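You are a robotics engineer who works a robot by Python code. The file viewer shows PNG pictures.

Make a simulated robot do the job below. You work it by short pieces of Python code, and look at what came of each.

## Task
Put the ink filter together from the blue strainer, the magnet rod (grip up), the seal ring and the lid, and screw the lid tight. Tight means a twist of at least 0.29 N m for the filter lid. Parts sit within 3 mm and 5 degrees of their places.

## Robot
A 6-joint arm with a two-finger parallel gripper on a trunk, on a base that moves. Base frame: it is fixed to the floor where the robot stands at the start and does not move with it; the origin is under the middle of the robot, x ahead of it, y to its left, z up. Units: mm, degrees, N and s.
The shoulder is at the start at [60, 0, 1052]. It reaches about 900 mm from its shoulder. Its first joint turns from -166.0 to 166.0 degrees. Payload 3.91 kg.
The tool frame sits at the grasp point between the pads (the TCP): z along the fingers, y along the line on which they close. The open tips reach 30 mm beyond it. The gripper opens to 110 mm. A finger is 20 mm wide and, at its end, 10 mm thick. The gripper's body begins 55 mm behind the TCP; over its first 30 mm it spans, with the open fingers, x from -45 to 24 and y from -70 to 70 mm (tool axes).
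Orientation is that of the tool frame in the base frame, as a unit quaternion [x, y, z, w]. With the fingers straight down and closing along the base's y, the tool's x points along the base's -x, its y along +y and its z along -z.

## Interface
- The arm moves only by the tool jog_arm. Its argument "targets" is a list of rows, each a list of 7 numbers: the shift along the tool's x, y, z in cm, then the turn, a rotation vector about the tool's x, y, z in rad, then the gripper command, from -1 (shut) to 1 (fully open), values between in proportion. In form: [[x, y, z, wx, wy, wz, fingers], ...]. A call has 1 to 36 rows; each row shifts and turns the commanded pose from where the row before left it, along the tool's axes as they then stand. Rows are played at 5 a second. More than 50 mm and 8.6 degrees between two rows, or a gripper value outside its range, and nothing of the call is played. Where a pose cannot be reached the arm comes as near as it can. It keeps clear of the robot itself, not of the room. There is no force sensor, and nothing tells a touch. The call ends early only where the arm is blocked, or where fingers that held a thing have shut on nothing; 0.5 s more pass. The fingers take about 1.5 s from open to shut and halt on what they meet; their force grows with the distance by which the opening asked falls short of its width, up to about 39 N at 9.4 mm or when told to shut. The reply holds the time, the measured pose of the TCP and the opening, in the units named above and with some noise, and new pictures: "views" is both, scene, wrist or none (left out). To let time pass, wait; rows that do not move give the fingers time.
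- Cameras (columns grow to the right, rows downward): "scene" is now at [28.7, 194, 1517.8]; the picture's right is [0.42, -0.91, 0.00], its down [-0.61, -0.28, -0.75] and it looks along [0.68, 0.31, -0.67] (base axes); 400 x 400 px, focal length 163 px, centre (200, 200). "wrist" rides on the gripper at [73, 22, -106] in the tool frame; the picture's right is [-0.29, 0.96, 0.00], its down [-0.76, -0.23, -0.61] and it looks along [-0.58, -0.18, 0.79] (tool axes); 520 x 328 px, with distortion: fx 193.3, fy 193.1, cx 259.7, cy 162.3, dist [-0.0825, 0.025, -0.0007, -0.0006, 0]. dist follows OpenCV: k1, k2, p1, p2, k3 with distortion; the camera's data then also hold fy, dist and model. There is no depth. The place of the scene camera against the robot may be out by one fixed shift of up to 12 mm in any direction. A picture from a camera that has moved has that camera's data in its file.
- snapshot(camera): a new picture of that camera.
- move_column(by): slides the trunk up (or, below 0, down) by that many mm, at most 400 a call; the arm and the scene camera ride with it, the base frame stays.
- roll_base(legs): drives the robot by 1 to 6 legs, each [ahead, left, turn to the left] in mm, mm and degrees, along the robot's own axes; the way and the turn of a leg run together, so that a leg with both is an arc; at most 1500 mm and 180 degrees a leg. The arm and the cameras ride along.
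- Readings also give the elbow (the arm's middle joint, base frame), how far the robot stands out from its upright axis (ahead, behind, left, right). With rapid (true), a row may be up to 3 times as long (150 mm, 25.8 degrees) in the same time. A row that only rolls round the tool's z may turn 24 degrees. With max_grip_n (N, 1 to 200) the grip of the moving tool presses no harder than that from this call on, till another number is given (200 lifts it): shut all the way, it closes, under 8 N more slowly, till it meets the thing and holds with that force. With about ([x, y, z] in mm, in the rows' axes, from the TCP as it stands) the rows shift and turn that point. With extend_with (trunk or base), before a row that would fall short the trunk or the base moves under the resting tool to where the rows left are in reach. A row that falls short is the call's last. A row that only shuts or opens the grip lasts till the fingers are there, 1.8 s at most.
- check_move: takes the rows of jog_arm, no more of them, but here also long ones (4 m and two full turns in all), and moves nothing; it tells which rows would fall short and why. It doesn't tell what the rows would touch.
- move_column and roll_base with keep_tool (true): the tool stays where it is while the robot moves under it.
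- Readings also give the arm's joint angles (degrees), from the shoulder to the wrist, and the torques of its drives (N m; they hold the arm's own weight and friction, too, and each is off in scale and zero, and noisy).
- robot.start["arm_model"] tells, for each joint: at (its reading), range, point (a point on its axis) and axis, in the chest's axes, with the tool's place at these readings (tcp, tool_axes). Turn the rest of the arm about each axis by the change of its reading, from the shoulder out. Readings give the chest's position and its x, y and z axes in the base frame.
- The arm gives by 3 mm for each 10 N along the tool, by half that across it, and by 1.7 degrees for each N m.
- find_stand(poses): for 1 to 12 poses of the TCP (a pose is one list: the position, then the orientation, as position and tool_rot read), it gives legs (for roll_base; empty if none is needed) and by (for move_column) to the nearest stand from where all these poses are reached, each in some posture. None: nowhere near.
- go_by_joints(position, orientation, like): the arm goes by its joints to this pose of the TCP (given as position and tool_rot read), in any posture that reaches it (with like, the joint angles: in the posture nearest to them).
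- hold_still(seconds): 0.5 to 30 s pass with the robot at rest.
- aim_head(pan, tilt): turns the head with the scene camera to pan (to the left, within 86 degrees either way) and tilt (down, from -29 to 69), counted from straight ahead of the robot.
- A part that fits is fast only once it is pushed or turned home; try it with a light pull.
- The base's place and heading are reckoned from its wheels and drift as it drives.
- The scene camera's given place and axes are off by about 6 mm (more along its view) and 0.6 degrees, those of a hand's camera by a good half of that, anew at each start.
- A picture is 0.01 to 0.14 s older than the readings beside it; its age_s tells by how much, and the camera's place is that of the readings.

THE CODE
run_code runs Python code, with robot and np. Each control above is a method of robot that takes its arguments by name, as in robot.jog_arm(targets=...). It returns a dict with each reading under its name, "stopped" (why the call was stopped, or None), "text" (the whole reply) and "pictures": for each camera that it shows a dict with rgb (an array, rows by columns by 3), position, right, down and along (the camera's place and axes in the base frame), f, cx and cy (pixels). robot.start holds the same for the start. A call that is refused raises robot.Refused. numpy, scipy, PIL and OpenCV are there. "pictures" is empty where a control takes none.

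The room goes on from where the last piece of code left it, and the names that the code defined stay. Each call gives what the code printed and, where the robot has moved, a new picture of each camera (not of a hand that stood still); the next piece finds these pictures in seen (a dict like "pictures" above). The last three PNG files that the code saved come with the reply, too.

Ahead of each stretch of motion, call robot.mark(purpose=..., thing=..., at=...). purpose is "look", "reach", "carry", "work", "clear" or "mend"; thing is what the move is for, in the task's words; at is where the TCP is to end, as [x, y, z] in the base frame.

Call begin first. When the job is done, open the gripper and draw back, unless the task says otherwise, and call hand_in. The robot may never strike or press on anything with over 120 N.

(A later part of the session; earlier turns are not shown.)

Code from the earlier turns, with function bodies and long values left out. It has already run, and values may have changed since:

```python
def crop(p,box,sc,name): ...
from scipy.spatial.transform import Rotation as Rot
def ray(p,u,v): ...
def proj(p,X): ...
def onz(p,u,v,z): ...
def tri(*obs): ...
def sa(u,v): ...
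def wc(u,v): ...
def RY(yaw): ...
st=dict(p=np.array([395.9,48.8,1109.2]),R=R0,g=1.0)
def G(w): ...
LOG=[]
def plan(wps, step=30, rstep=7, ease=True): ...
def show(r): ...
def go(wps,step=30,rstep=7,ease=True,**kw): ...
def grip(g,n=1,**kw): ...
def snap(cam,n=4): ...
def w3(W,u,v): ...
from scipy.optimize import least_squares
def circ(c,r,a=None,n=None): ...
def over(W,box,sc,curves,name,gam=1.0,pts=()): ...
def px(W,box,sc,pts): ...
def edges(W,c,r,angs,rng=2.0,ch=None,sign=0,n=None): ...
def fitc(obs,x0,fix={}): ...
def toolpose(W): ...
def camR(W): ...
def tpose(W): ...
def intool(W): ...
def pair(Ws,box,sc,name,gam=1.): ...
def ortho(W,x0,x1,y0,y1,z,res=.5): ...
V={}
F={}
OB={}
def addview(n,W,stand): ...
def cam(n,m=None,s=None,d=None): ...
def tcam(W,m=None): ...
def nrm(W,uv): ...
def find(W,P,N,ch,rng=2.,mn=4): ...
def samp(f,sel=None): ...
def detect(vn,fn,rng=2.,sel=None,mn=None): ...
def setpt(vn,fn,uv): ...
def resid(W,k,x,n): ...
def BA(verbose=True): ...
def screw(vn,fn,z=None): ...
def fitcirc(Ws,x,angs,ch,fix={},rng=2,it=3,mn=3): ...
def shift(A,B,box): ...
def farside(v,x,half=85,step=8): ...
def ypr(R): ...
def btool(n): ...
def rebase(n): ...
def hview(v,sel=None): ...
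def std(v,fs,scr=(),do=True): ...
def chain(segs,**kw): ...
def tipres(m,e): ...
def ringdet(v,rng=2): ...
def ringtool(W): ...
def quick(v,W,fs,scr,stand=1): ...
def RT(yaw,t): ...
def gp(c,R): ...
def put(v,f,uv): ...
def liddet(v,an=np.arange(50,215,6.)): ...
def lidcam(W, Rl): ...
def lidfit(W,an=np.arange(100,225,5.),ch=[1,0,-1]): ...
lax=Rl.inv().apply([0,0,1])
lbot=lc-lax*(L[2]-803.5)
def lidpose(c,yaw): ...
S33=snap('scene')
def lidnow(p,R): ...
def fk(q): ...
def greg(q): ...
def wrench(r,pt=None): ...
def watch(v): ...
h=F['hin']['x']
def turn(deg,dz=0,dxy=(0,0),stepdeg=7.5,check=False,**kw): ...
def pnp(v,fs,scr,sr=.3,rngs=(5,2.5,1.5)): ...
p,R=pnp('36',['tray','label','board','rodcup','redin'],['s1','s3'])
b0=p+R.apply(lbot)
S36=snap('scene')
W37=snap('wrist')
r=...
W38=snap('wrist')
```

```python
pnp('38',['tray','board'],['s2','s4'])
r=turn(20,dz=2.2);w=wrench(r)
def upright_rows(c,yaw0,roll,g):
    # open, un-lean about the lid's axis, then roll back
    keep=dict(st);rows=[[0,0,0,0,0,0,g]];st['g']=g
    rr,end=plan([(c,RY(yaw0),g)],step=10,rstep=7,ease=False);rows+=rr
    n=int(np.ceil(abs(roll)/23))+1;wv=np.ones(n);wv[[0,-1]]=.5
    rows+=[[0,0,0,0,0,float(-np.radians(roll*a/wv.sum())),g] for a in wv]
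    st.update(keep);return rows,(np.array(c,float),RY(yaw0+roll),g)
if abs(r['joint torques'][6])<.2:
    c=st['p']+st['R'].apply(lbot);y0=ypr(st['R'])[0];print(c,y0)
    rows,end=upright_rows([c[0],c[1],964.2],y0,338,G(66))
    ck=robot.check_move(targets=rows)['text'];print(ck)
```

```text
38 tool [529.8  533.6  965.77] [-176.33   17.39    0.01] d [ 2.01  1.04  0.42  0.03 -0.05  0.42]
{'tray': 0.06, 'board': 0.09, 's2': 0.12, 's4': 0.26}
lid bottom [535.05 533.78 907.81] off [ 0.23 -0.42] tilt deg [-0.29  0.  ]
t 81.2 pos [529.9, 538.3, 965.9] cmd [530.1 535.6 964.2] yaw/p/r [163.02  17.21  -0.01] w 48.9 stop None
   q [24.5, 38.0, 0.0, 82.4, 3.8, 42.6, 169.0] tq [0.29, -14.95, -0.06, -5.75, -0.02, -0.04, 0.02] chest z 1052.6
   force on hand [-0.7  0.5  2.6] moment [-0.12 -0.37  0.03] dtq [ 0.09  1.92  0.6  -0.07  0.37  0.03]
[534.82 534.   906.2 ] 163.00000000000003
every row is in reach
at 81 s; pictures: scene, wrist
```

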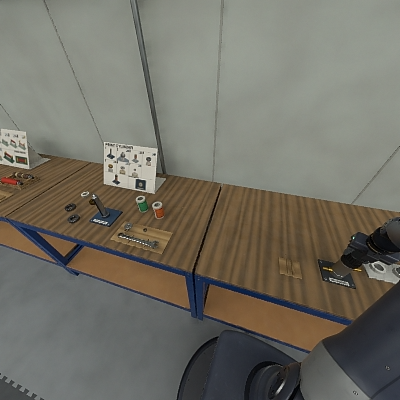

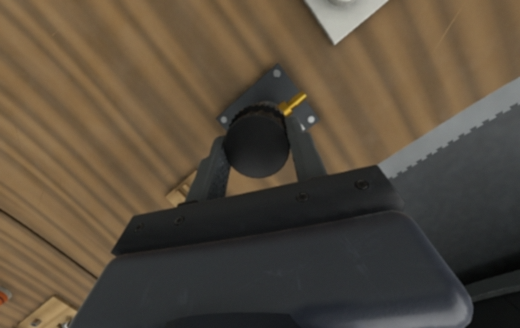

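```python
rows,end=upright_rows([c[0],c[1],964.2],y0+20,318,G(66))
ck=robot.check_move(targets=rows)['text'];print(ck)
if ck.startswith('every row'):
    r=robot.jog_arm(targets=rows);st['p'],st['R'],st['g']=end;LOG.append(r);show(r);wrench(r,np.array([0,0,57.]))
    W39=snap('wrist');addview('39',W39,2)
    lbot0,lax0=lbot.copy(),lax.copy();lbot=np.array([0,0,57.]);lax=np.array([0,0,-1.])
    p,R=pnp('39',['tray'],['s1','s2'])
    C=cam('39');a=fitcirc([C],[535,534,957,24.98],farside('39',[535,534],60,5),[1,0,-1],{2:957.1,3:24.98},rng=4);print(a,R.inv().apply(a[0][:3]-p))
    over(C,(195,55,325,195),8,[circ([535.1,534.1,957.1],25),circ([535.1,534.1,907.7],29.3),circ([535.1,534.1,930.2],29.3)],'a.png',.55)
```

```text
every row is in reach
t 85.9 pos [535.4, 537.1, 964.3] cmd [534.8 534.  964.2] yaw/p/r [140.38  -0.03   0.25] w 65.9 stop None
   q [23.5, 46.1, 0.0, 66.4, 0.0, 67.5, -165.1] tq [-0.04, -19.71, -0.06, -6.57, 0.0, -0.15, 0.01] chest z 1052.4
   force on hand [ 0.5 -0.7 -0.2] moment [0.19 0.16 0.02] dtq [-0.24 -0.41  0.23  0.   -0.05  0.02]
39 tool [535.8  533.17 965.02] [140.91   0.01   0.05] d [-1.15  0.69 -0.55  0.02  0.03  0.13]
{'s1': 0.04, 's2': 0.07}
lid bottom [535.78 533.12 908.02] off [ 0.96 -1.08] tilt deg [0.02 0.05]
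(array([534.72, 534.61, 957.1 ,  24.98]), 0.21, 25) [-1.75 -0.45  7.92]
at 86 s; pictures: scene, wrist, a.png
```

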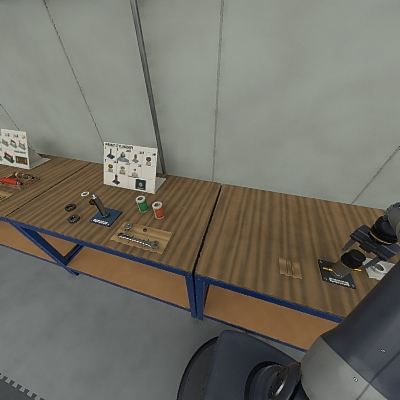

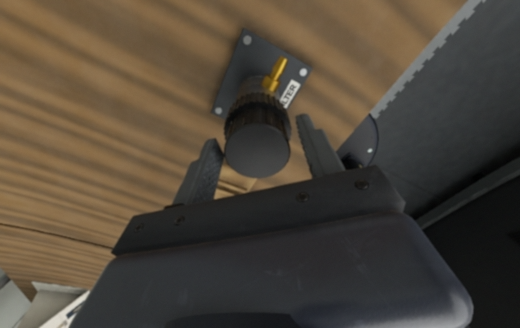

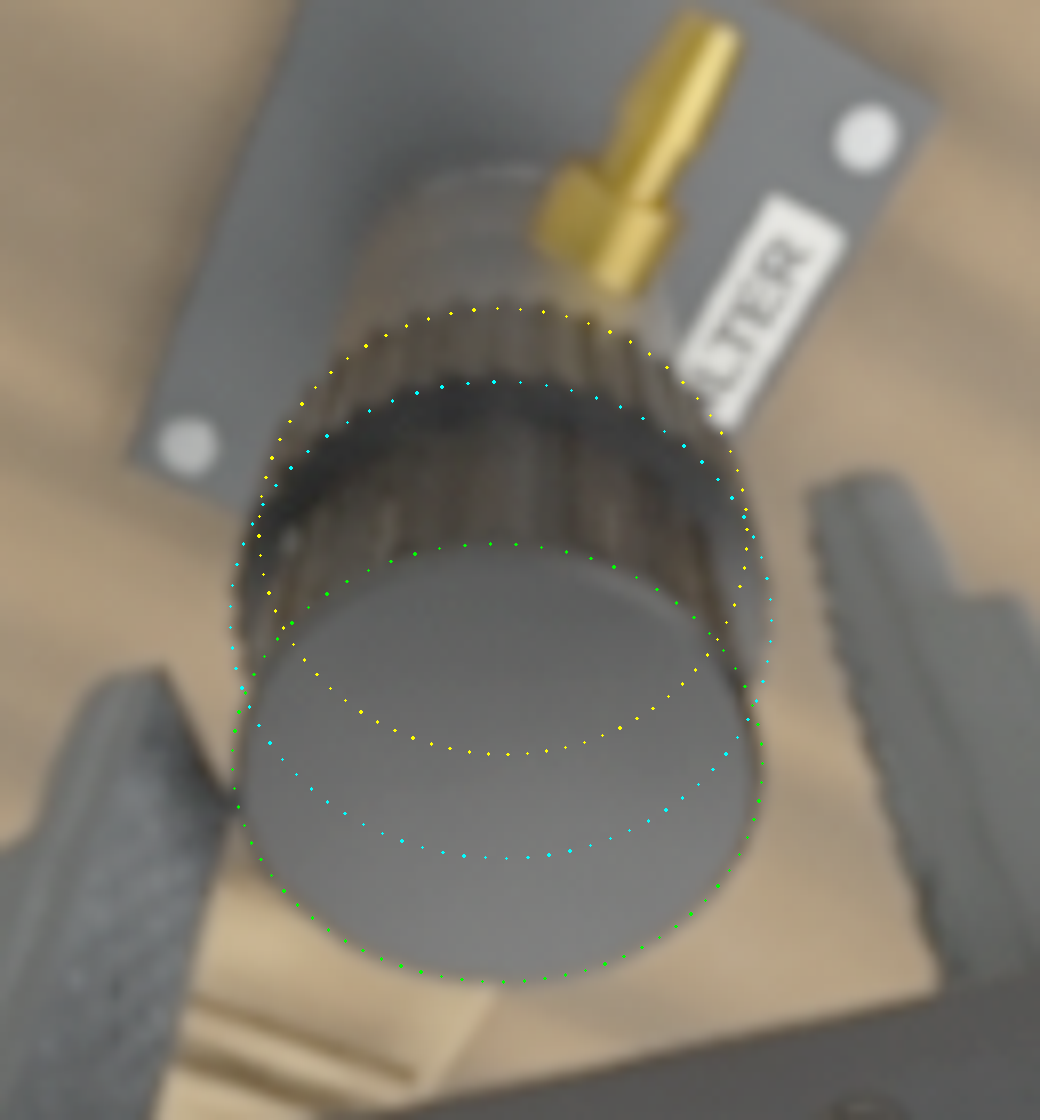

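```python
rows,end=plan([(st['p']+[-.7,.9,0],None,G(56))]);rows+=[[0,0,0,0,0,0,-1]]
r=robot.jog_arm(targets=rows,max_grip_n=20);st['p'],st['R'],st['g']=end[0],end[1],-1;LOG.append(r);show(r);wrench(r)
tot=0
while tot<325:
    d=55;r=turn(d,dz=-.45,stepdeg=8.2);tot+=d;w=wrench(r)
    if abs(r['joint torques'][6])>.17 or r['stopped'] or np.linalg.norm(w[:3])>25: break
print(tot)
W40=snap('wrist');crop(W40,(195,55,325,195),8,'a.png')
```

```text
t 87.1 pos [533.7, 537.9, 962.4] cmd [534.1 534.9 964.2] yaw/p/r [140.48   0.03  -0.25] w 48.7 stop None
   q [23.5, 45.9, 0.0, 66.8, 0.2, 67.1, -165.3] tq [-0.1, -19.4, -0.08, -8.31, 0.04, -0.5, 0.04] chest z 1052.4
   force on hand [-3.1  0.7 -0.8] moment [-0.05 -0.42  0.05] dtq [-0.3  -0.16 -1.53  0.04 -0.39  0.05]
t 89.2 pos [534.0, 538.1, 962.0] cmd [534.1 534.9 963.8] yaw/p/r [85.06 -0.17 -0.15] w 48.7 stop None
   q [23.5, 46.0, 0.0, 66.8, 0.2, 67.1, -109.9] tq [-0.06, -19.87, -0.05, -8.19, 0.2, -0.51, 0.03] chest z 1052.4
   force on hand [-2.6  0.5 -1.3] moment [-0.14 -0.2   0.04] dtq [-0.26 -0.63 -1.43  0.21 -0.42  0.04]
t 91.1 pos [534.6, 539.0, 962.8] cmd [534.1 534.9 963.3] yaw/p/r [30.02 -0.08 -0.14] w 48.7 stop None
   q [23.4, 46.0, 0.0, 66.8, 0.0, 67.0, -54.8] tq [-1.02, -19.36, 0.01, -7.69, 0.49, 0.07, 0.04] chest z 1052.4
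   force on hand [-2.1 -1.6 -1.5] moment [-0.12 -0.45  0.05] dtq [-1.22 -0.14 -0.95  0.5   0.14  0.05]
t 92.9 pos [534.7, 538.7, 962.4] cmd [534.1 534.9 962.8] yaw/p/r [-24.6    0.09  -0.14] w 48.7 stop None
   q [23.3, 46.2, 0.0, 66.6, -0.2, 67.2, 0.1] tq [-0.94, -18.49, -0.08, -6.66, 0.65, -0.02, 0.07] chest z 1052.5
   force on hand [-1.4 -1.9  1. ] moment [-0.13 -0.14  0.08] dtq [-1.14  0.76  0.07  0.65  0.04  0.08]
t 94.9 pos [534.1, 538.0, 962.0] cmd [534.1 534.9 962.4] yaw/p/r [-79.86   0.09  -0.07] w 48.7 stop None
   q [23.4, 46.1, 0.0, 66.8, -0.1, 67.2, 55.3] tq [-1.03, -19.36, 0.0, -5.31, 0.58, 0.52, 0.03] chest z 1052.4
   force on hand [ 2.3 -3.5 -0.1] moment [0.15 0.28 0.04] dtq [-1.23 -0.13  1.41  0.56  0.58  0.04]
t 96.8 pos [533.7, 538.2, 961.5] cmd [534.1 534.9 961.9] yaw/p/r [-134.72   -0.06   -0.15] w 48.7 stop None
   q [23.5, 46.1, 0.0, 66.8, 0.0, 67.1, 110.0] tq [-0.25, -18.01, -0.09, -5.57, 0.32, 0.25, 0.01] chest z 1052.4
   force on hand [ 0.9 -1.4  2. ] moment [-0.05  0.05  0.02] dtq [-0.45  1.24  1.18  0.29  0.34  0.02]
t 98.6 pos [534.0, 538.8, 960.6] cmd [534.1 534.9 961.5] yaw/p/r [170.6   -0.12  -0.1 ] w 48.7 stop None
   q [23.4, 46.2, 0.0, 66.8, 0.1, 67.1, 164.7] tq [-1.08, -17.94, -0.08, -6.01, 0.47, 0.05, 0.07] chest z 1052.4
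   force on hand [-0.7 -2.3  2.1] moment [ 0.11 -0.14  0.08] dtq [-1.28  1.34  0.74  0.46  0.15  0.08]
330
at 99 s; pictures: scene, wrist, a.png
```

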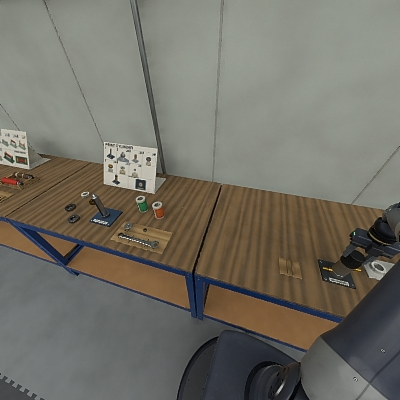

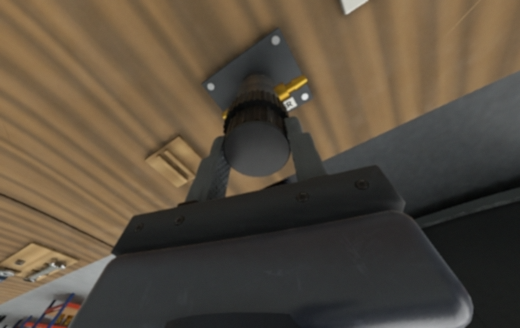

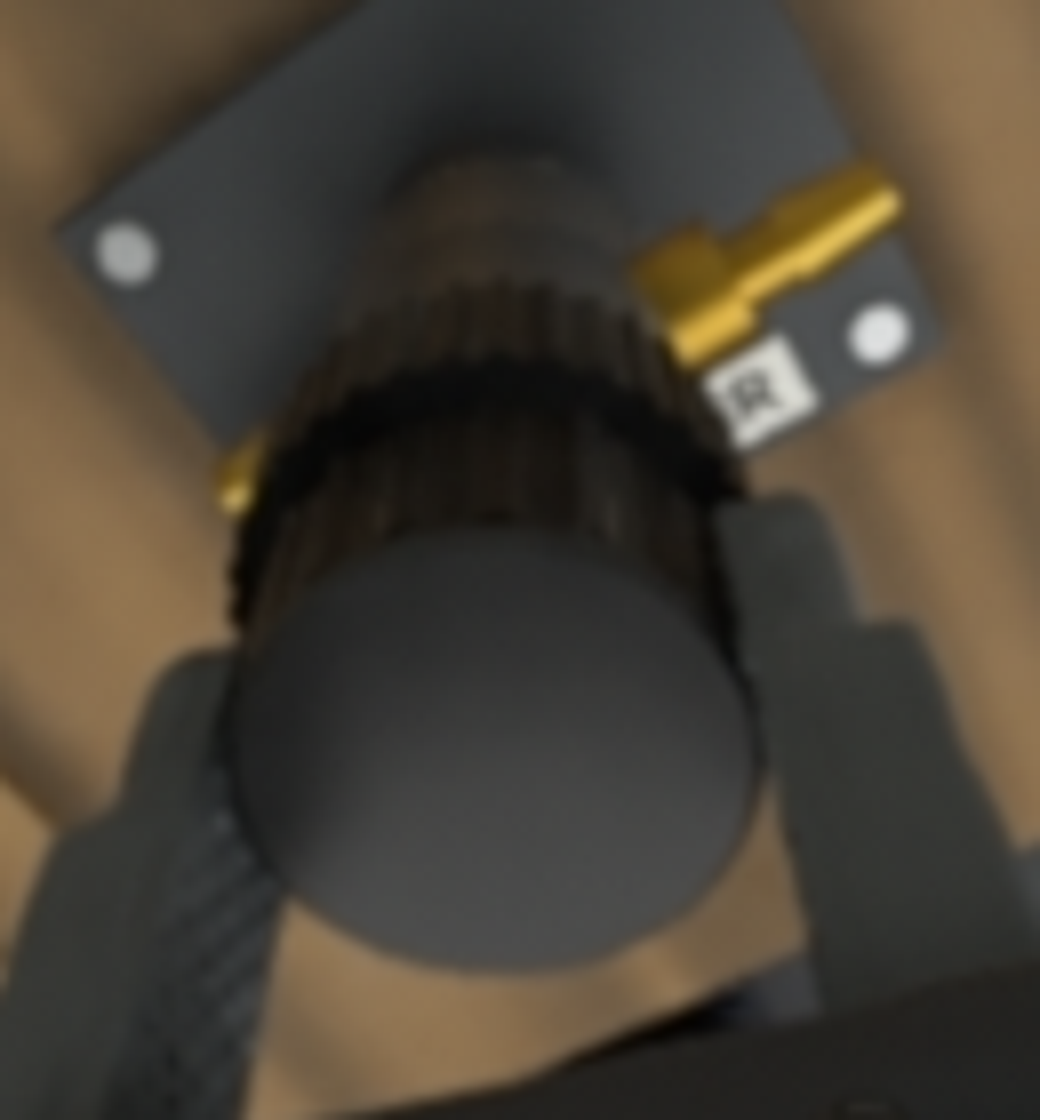

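```python
addview('40',W40,2);p,R=pnp('40',['tray','board'],['s1','s2','s4']);pnp('39',['tray'],['s1','s2','s4'],rngs=(1.5,))
def lidz(v):
    C=cam(v);an=farside(v,[535,534],62,4)
    a=fitcirc([C],[535.1,534.1,956,24.98],an,[1,0,-1],{3:24.98},rng=4);b=fitcirc([C],[535.1,534.1,956,24.98],an,[1,0,-1],{0:535.1,1:534.1,3:24.98},rng=4);print(v,a,b)
for v in('35','36','37','38','39','40'): lidz(v)
S40=snap('scene');pair([S33,S36,S40],(320,240,375,290),10,'a.png')
```

```text
40 tool [533.84 534.09 961.5 ] [171.49   0.04  -0.13] d [ 0.4   0.03 -0.3  -0.   -0.03  0.5 ]
{'tray': 0.14, 'board': 0.13, 's1': 0.13, 's2': 0.17, 's4': 0.12}
lid bottom [533.9  534.21 904.5 ] off [-0.92  0.01] tilt deg [-0.06 -0.12]
39 tool [535.69 533.14 965.1 ] [141.01   0.01   0.05] d [-1.14  0.72 -0.47  0.02  0.02  0.22]
{'s1': 0.09, 's2': 0.06, 's4': 0.06}
lid bottom [535.67 533.1  908.1 ] off [ 0.85 -1.1 ] tilt deg [0.02 0.04]
35 (array([534.82, 534.38, 958.89,  24.98]), 0.1, 25) (array([535.1 , 534.1 , 959.64,  24.98]), 0.12, 24)
36 (array([537.13, 534.67, 955.67,  24.98]), 0.17, 24) (array([535.1 , 534.1 , 959.74,  24.98]), 0.32, 24)
37 (array([534.95, 531.9 , 955.53,  24.98]), 0.1, 25) (array([535.1 , 534.1 , 959.91,  24.98]), 0.18, 24)
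38 (array([533.73, 534.32, 954.64,  24.98]), 0.16, 25) (array([535.1 , 534.1 , 957.31,  24.98]), 0.21, 24)
39 (array([534.85, 534.32, 957.55,  24.98]), 0.22, 32) (array([535.1 , 534.1 , 957.87,  24.98]), 0.23, 32)
40 (array([534.08, 533.99, 954.23,  24.98]), 0.17, 30) (array([535.1 , 534.1 , 955.23,  24.98]), 0.31, 29)
at 99 s; pictures: a.png
```

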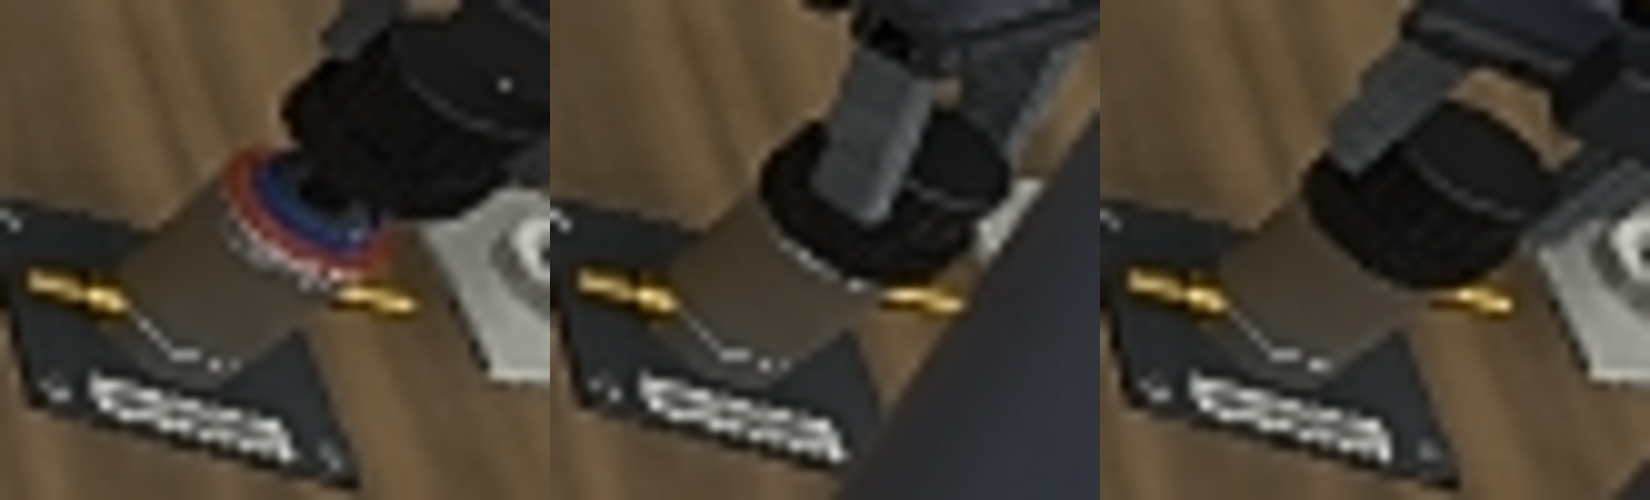

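```python
def rewind(roll,n_=20):
    g=G(62);n=int(np.ceil(abs(roll)/23))+1;wv=np.ones(n);wv[[0,-1]]=.5
    rows=[[0,0,0,0,0,0,g]]+[[0,0,0,0,0,float(-np.radians(roll*a/wv.sum())),g] for a in wv]+[[0,0,0,0,0,0,g],[0,0,0,0,0,0,-1]]
    r=robot.jog_arm(targets=rows,max_grip_n=n_);st['R']=st['R']*Rot.from_euler('z',-roll,degrees=True);st['g']=-1;LOG.append(r);show(r);wrench(r);return r
r=rewind(330)
tot=0
while tot<325 and not r['stopped']:
    d=47;r=turn(d,dz=-.33,stepdeg=8.2);tot+=d;w=wrench(r)
    if abs(r['joint torques'][6])>.17 or np.linalg.norm(w[:3])>25: break
print(tot)
W41=snap('wrist');crop(W41,(195,55,325,195),8,'a.png')
```

```text
t 103.6 pos [534.0, 538.5, 959.1] cmd [534.1 534.9 961.5] yaw/p/r [140.48  -0.36   0.01] w 49.5 stop None
   q [23.5, 46.3, 0.0, 66.8, 0.2, 67.1, -165.3] tq [-0.86, -19.53, -0.05, -7.28, 0.45, -0.11, -0.06] chest z 1052.4
   force on hand [-1.4 -1.4 -0.8] moment [-0.08 -0.15 -0.05] dtq [-1.06 -0.24 -0.54  0.45 -0.01 -0.05]
t 105.3 pos [534.1, 538.6, 958.8] cmd [534.1 534.9 961.2] yaw/p/r [93.65 -0.32 -0.01] w 49.0 stop None
   q [23.5, 46.2, 0.0, 67.0, 0.3, 66.7, -118.5] tq [-0.3, -19.81, 0.02, -6.46, 0.24, 0.24, 0.0] chest z 1052.4
   force on hand [ 1.  -1.5 -1.2] moment [0.01 0.06 0.01] dtq [-0.5  -0.55  0.27  0.25  0.33  0.01]
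t 107.1 pos [534.5, 538.1, 960.0] cmd [534.1 534.9 960.8] yaw/p/r [46.41 -0.17 -0.2 ] w 49.0 stop None
   q [23.4, 46.2, 0.0, 67.1, 0.2, 66.4, -71.3] tq [-1.19, -18.92, -0.08, -6.94, 0.36, 0.11, 0.04] chest z 1052.4
   force on hand [-1.4 -2.1 -0.3] moment [ 0.12 -0.36  0.05] dtq [-1.39  0.31 -0.24  0.37  0.19  0.05]
t 108.8 pos [534.6, 537.9, 959.6] cmd [534.1 534.9 960.5] yaw/p/r [-0.8  -0.23 -0.11] w 49.0 stop None
   q [23.4, 46.2, 0.0, 67.2, 0.0, 66.3, -23.9] tq [-0.81, -18.18, -0.05, -4.78, 0.41, 0.6, 0.02] chest z 1052.4
   force on hand [ 2.3 -3.1  1.7] moment [0.13 0.17 0.03] dtq [-1.01  1.03  1.9   0.41  0.66  0.03]
t 110.4 pos [535.0, 536.8, 958.9] cmd [534.1 534.9 960.2] yaw/p/r [-47.54   0.1   -0.05] w 49.0 stop None
   q [23.4, 46.4, 0.0, 66.8, 0.0, 66.8, 22.8] tq [0.03, -19.51, -0.13, -5.99, 0.07, 0.7, -0.03] chest z 1052.4
   force on hand [ 2.3 -1.3 -1.4] moment [-0.02 -0.06 -0.02] dtq [-0.17 -0.24  0.7   0.06  0.76 -0.02]
t 112.2 pos [534.8, 536.8, 958.5] cmd [534.1 534.9 959.8] yaw/p/r [-94.78   0.16  -0.01] w 49.0 stop None
   q [23.4, 46.5, 0.0, 66.9, 0.1, 66.7, 70.0] tq [-1.14, -18.3, -0.06, -6.02, 0.57, -0.2, 0.03] chest z 1052.4
   force on hand [-1.  -2.3  2.3] moment [0.12 0.09 0.04] dtq [-1.34  0.98  0.67  0.54 -0.13  0.04]
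t 113.9 pos [533.4, 537.8, 957.3] cmd [534.1 534.9 959.5] yaw/p/r [-141.72    0.      0.  ] w 49.0 stop None
   q [23.5, 46.5, 0.0, 66.9, 0.1, 66.7, 116.8] tq [-0.33, -18.44, -0.05, -6.77, 0.2, -0.54, 0.06] chest z 1052.4
   force on hand [-1.9 -0.3  2.1] moment [ 0.11 -0.02  0.07] dtq [-0.53  0.86 -0.06  0.17 -0.45  0.07]
t 115.5 pos [533.4, 538.0, 956.9] cmd [534.1 534.9 959.2] yaw/p/r [171.51  -0.12  -0.11] w 49.0 stop None
   q [23.4, 46.5, 0.0, 66.9, 0.1, 66.6, 163.8] tq [-1.04, -17.23, -0.01, -5.98, 0.52, -0.11, 0.07] chest z 1052.4
   force on hand [-1.6 -1.9  3.5] moment [ 0.02 -0.2   0.08] dtq [-1.24  2.09  0.74  0.51 -0.01  0.08]
329
at 116 s; pictures: scene, wrist, a.png
```

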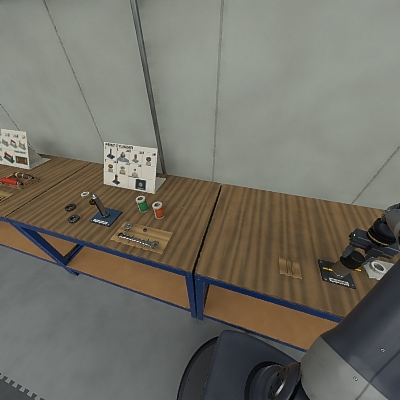

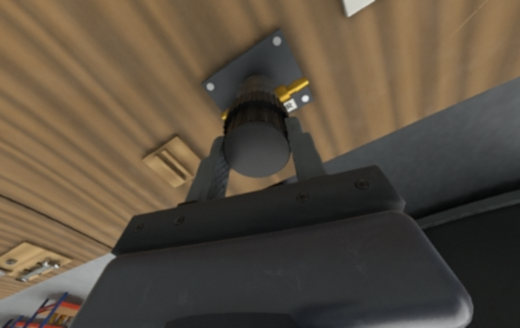

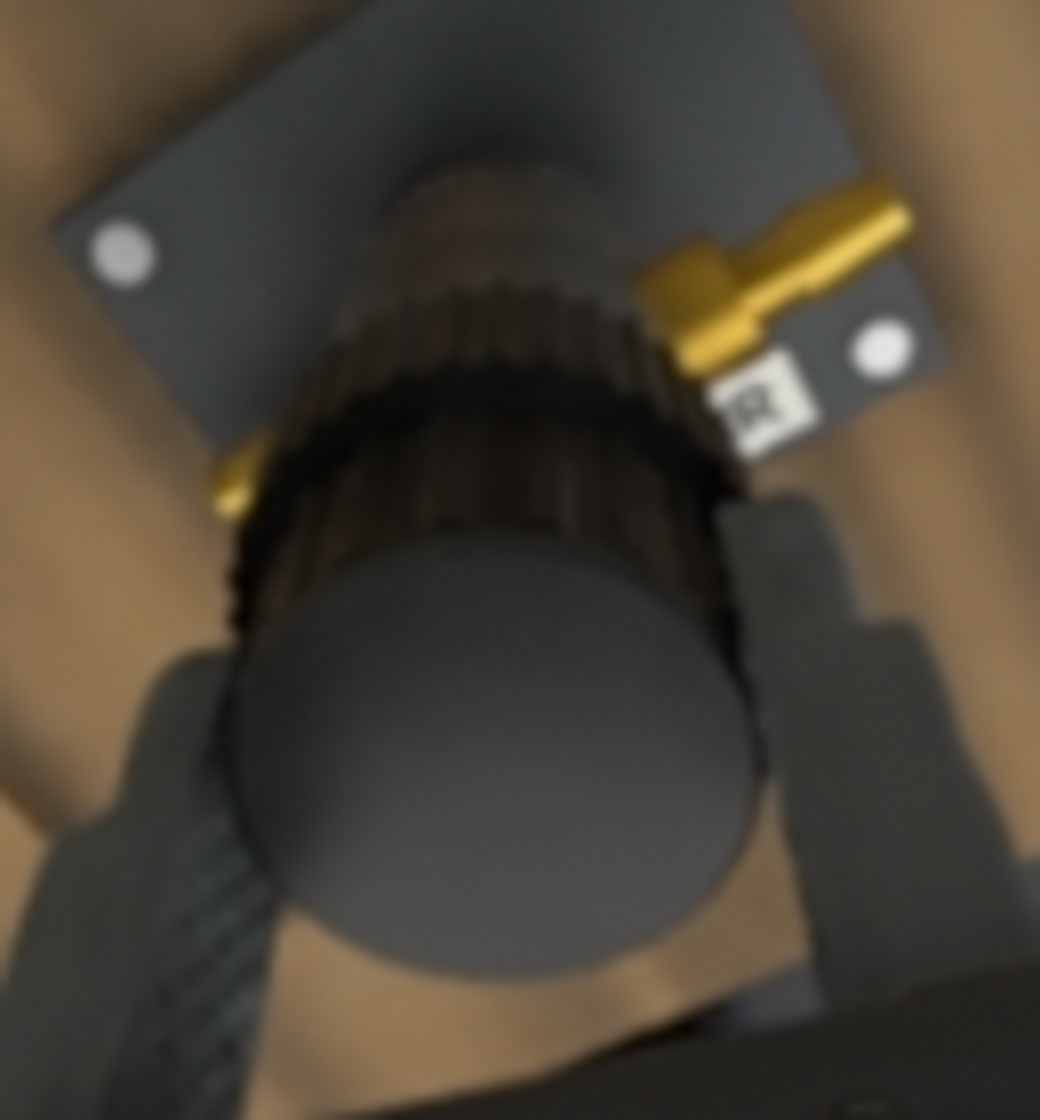

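```python
addview('41',W41,2);p,R=pnp('41',['tray','board'],['s1','s2','s4']);lidz('40');lidz('41')
```

```text
41 tool [534.01 534.17 957.97] [172.53   0.04  -0.14] d [ 0.47  0.36 -0.52 -0.01 -0.05  0.58]
{'tray': 0.11, 'board': 0.13, 's1': 0.22, 's2': 0.17, 's4': 0.16}
lid bottom [534.08 534.3  900.97] off [-0.74  0.1 ] tilt deg [-0.06 -0.13]
40 (array([534.08, 533.99, 954.23,  24.98]), 0.17, 30) (array([535.1 , 534.1 , 955.23,  24.98]), 0.31, 29)
41 (array([534.78, 533.86, 952.35,  24.98]), 0.15, 29) (array([535.1 , 534.1 , 952.56,  24.98]), 0.23, 29)
at 116 s; pictures: none, as the robot has not moved
```

```python
r=rewind(330)
tot=0
while tot<325 and not r['stopped']:
    d=41;r=turn(d,dz=-.27,stepdeg=8.3);tot+=d;w=wrench(r)
    if abs(r['joint torques'][6])>.17 or np.linalg.norm(w[:3])>25: break
print(tot)
W42=snap('wrist');crop(W42,(195,55,325,195),8,'a.png')
```

```text
t 120.5 pos [533.9, 537.8, 956.8] cmd [534.1 534.9 959.2] yaw/p/r [141.57   0.     0.  ] w 49.2 stop None
   q [23.4, 46.5, 0.0, 66.9, 0.0, 66.5, -166.3] tq [-0.97, -19.36, -0.03, -7.15, 0.42, -0.05, -0.03] chest z 1052.4
   force on hand [-1.4 -1.7 -0.6] moment [-0.02 -0.22 -0.02] dtq [-1.17 -0.04 -0.43  0.42  0.05 -0.02]
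t 122.1 pos [533.8, 538.1, 956.7] cmd [534.1 534.9 958.9] yaw/p/r [100.39   0.     0.  ] w 48.9 stop None
   q [23.4, 46.4, 0.0, 67.1, 0.0, 66.4, -125.1] tq [-1.88, -19.58, -0.03, -6.17, 0.62, 0.32, 0.04] chest z 1052.4
   force on hand [ 0.2 -4.2 -0.8] moment [ 0.3  -0.05  0.05] dtq [-2.08 -0.3   0.53  0.63  0.41  0.05]
t 123.7 pos [533.5, 538.2, 956.3] cmd [534.1 534.9 958.6] yaw/p/r [59.33  0.1   0.06] w 48.9 stop None
   q [23.4, 46.5, 0.0, 67.1, -0.1, 66.4, -83.9] tq [-1.97, -19.65, -0.07, -7.27, 0.8, -0.52, 0.15] chest z 1052.4
   force on hand [-2.9 -3.3 -0. ] moment [ 0.26 -0.02  0.16] dtq [-2.17 -0.38 -0.59  0.82 -0.44  0.16]
t 125.2 pos [535.4, 538.4, 955.7] cmd [534.1 534.9 958.4] yaw/p/r [19.45 -0.02  0.11] w 48.9 stop None
   q [23.4, 46.6, 0.0, 66.9, 0.0, 66.5, -44.1] tq [1.16, -18.47, -0.05, -6.22, 0.06, -0.23, 0.55] chest z 1052.4
   force on hand [0.1 0.8 1.9] moment [0.02 0.1  0.56] dtq [ 0.96  0.82  0.45  0.07 -0.17  0.56]
123
at 125 s; pictures: scene, wrist, a.png
```

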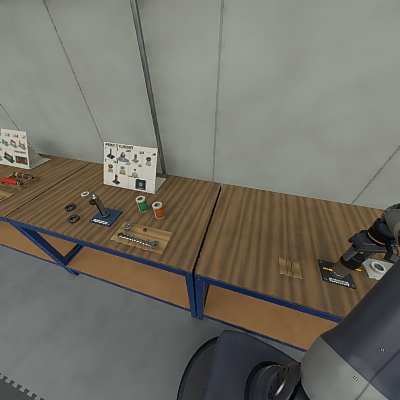

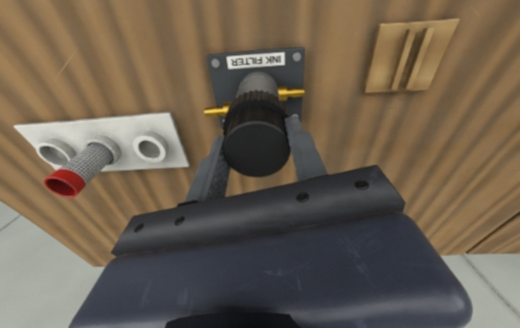

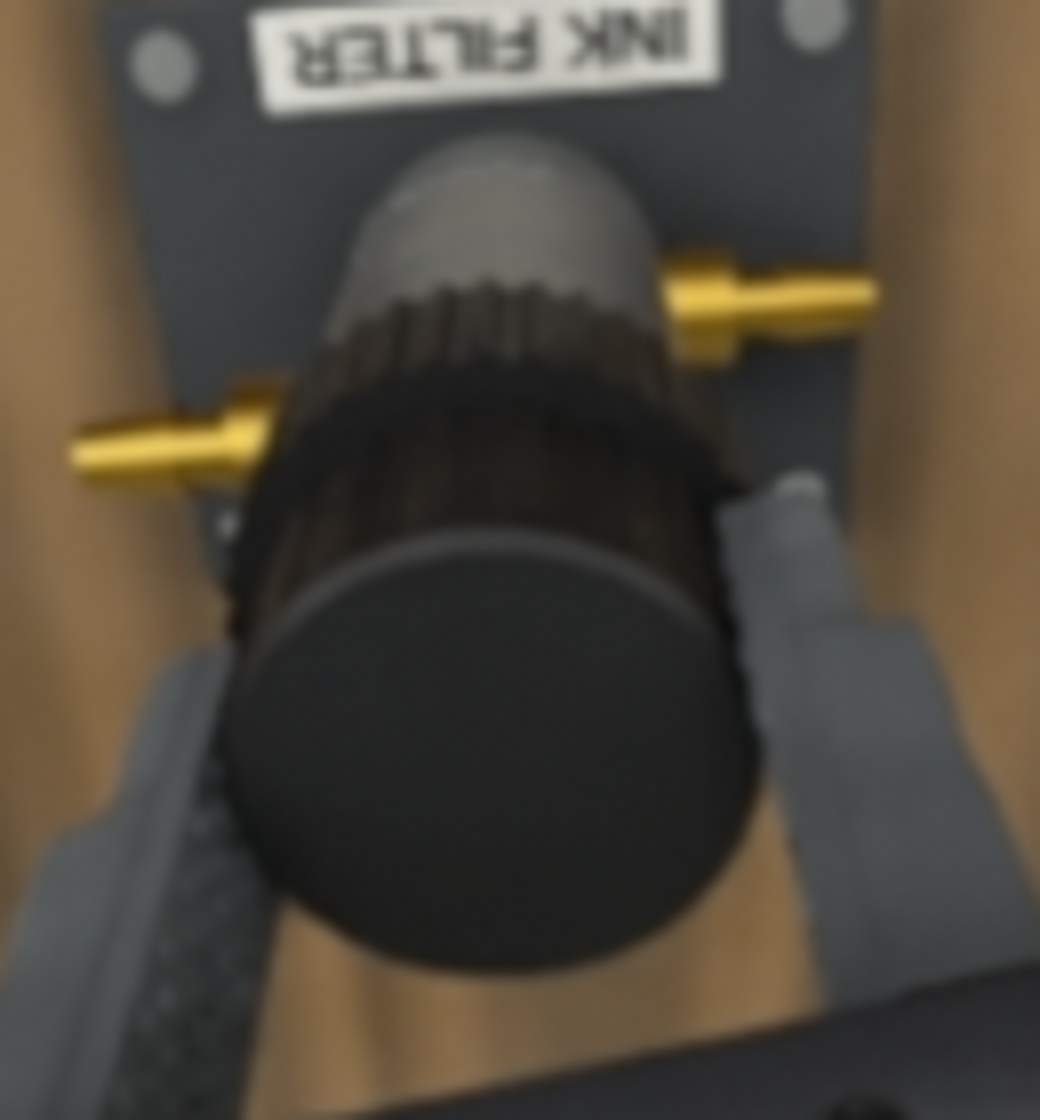

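```python
r=go([(st['p']+[0,0,4],None,None)],step=2,ease=False);w=wrench(r)
W43=snap('wrist')
if w[2]<-3:
    robot.mark(purpose='clear',thing='lid',at=[450,590,1060])
    r=grip(G(68));W44=snap('wrist')
    p=st['p'].copy()
    r=go([(p+[0,0,45],None,G(74)),([500,558,1045],None,G(80)),([450,590,1060],None,None)],step=22)
    W45=snap('wrist');addview('45',W45,2)
    crop(W45,(0,0,520,328),3,'b.png');pair([W42,W43,W44],(215,75,305,185),6,'a.png',.6)
```

```text
t 125.7 pos [535.4, 538.4, 955.7] cmd [534.1 534.9 962.4] yaw/p/r [19.34  0.09  0.13] w 49.1 stop None
   q [23.4, 46.5, 0.0, 67.0, 0.0, 66.5, -43.9] tq [0.44, -23.75, -0.05, -8.14, 0.16, 0.32, 0.53] chest z 1051.6
   force on hand [ 2.  -1.3 -8.2] moment [0.23 0.14 0.54] dtq [ 0.24 -4.48 -1.47  0.17  0.38  0.54]
t 126.5 pos [534.4, 538.8, 960.6] cmd [534.1 534.9 962.4] yaw/p/r [18.19  0.11  0.02] w 68.0 stop None
   q [23.4, 46.3, 0.0, 66.8, 0.0, 67.0, -42.8] tq [0.33, -18.73, -0.09, -6.81, -0.01, 0.0, 0.03] chest z 1051.0
t 128.8 pos [450.6, 594.0, 1057.9] cmd [ 450.  590. 1060.] yaw/p/r [18.19 -0.38  0.17] w 79.9 stop None
   q [21.5, 25.2, 0.0, 82.5, 0.3, 72.0, -41.1] tq [0.21, -13.14, -0.07, -7.42, 0.04, 0.04, -0.04] chest z 1050.9
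at 129 s; pictures: scene, wrist, b.png, a.png
```

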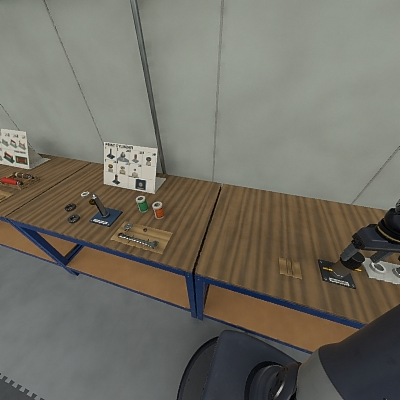

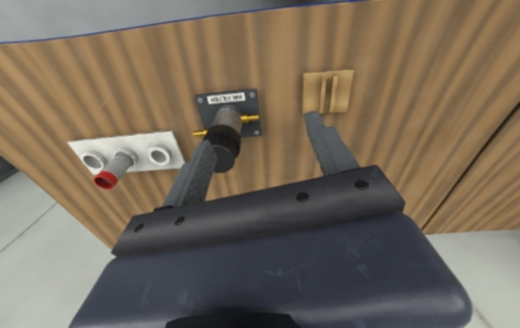

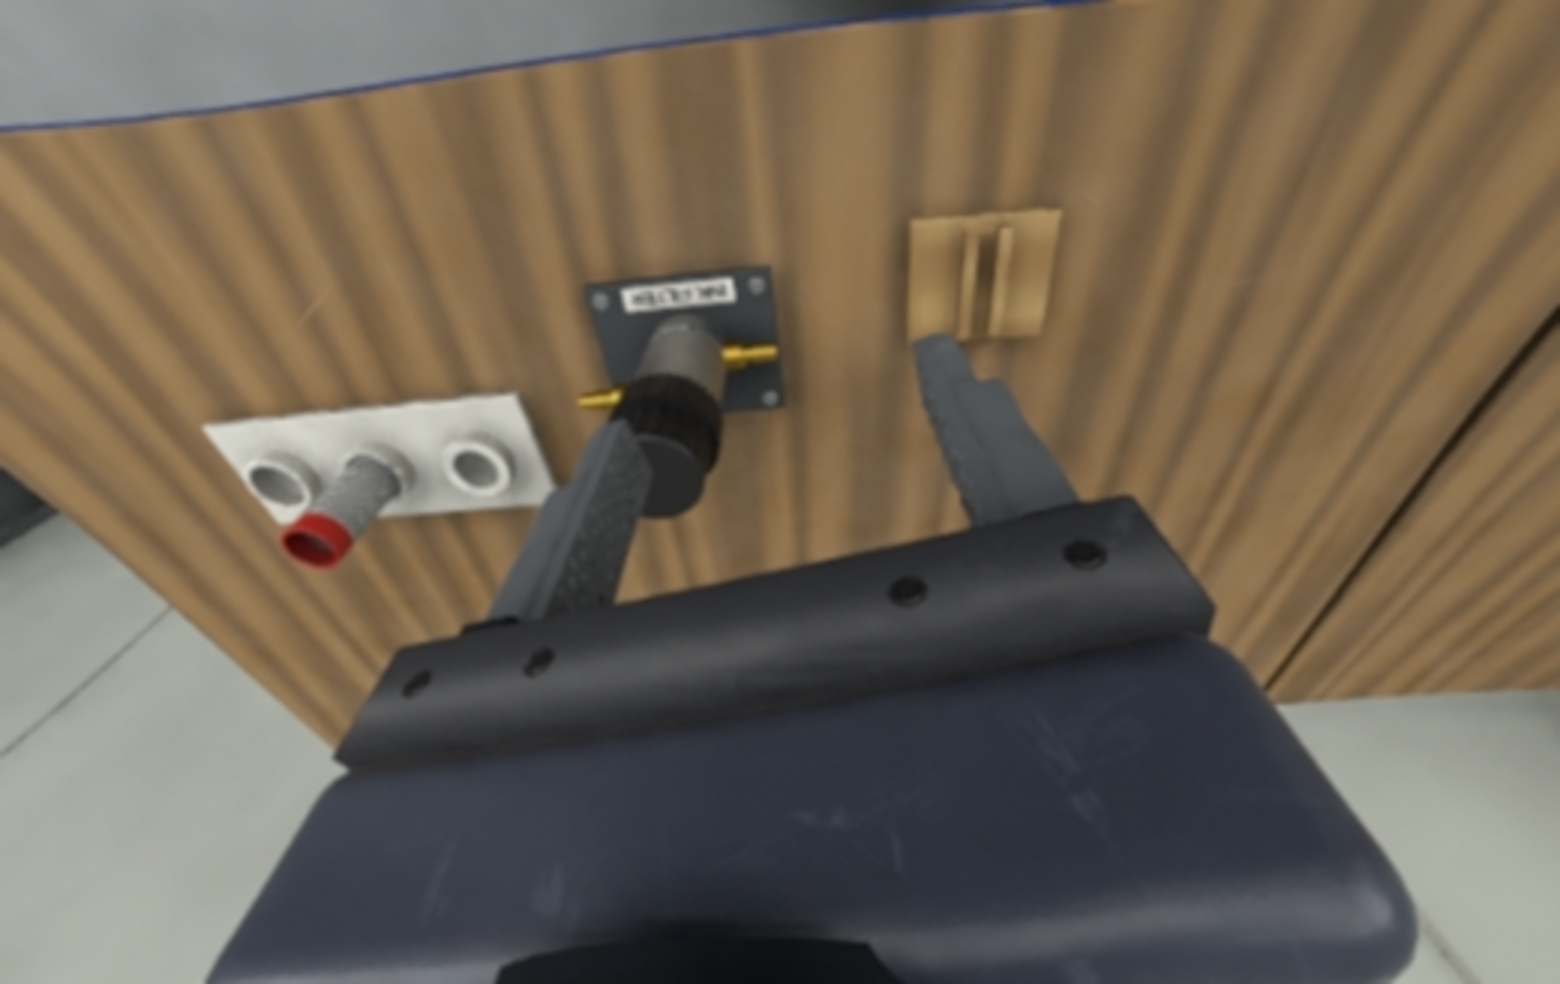

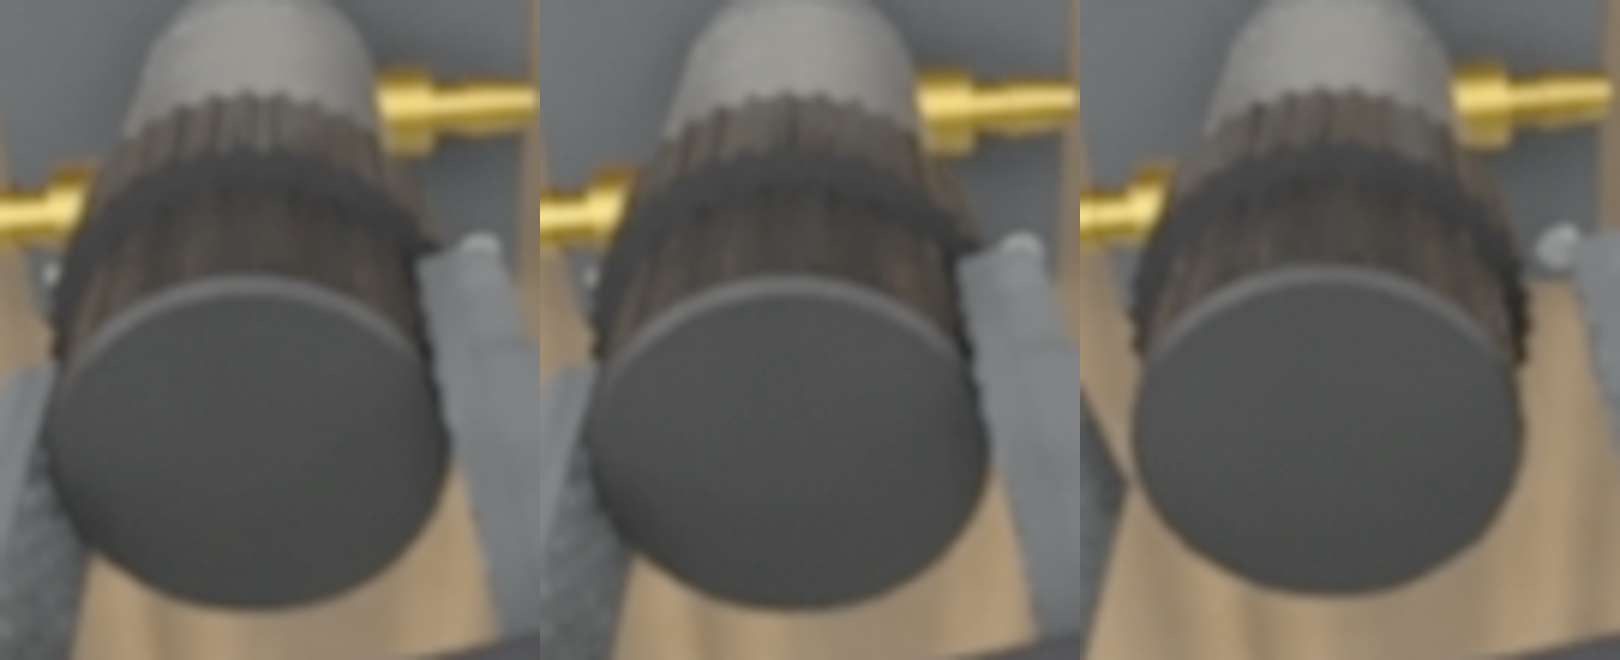

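Request:
hand_in()

```text
Handed in.
```

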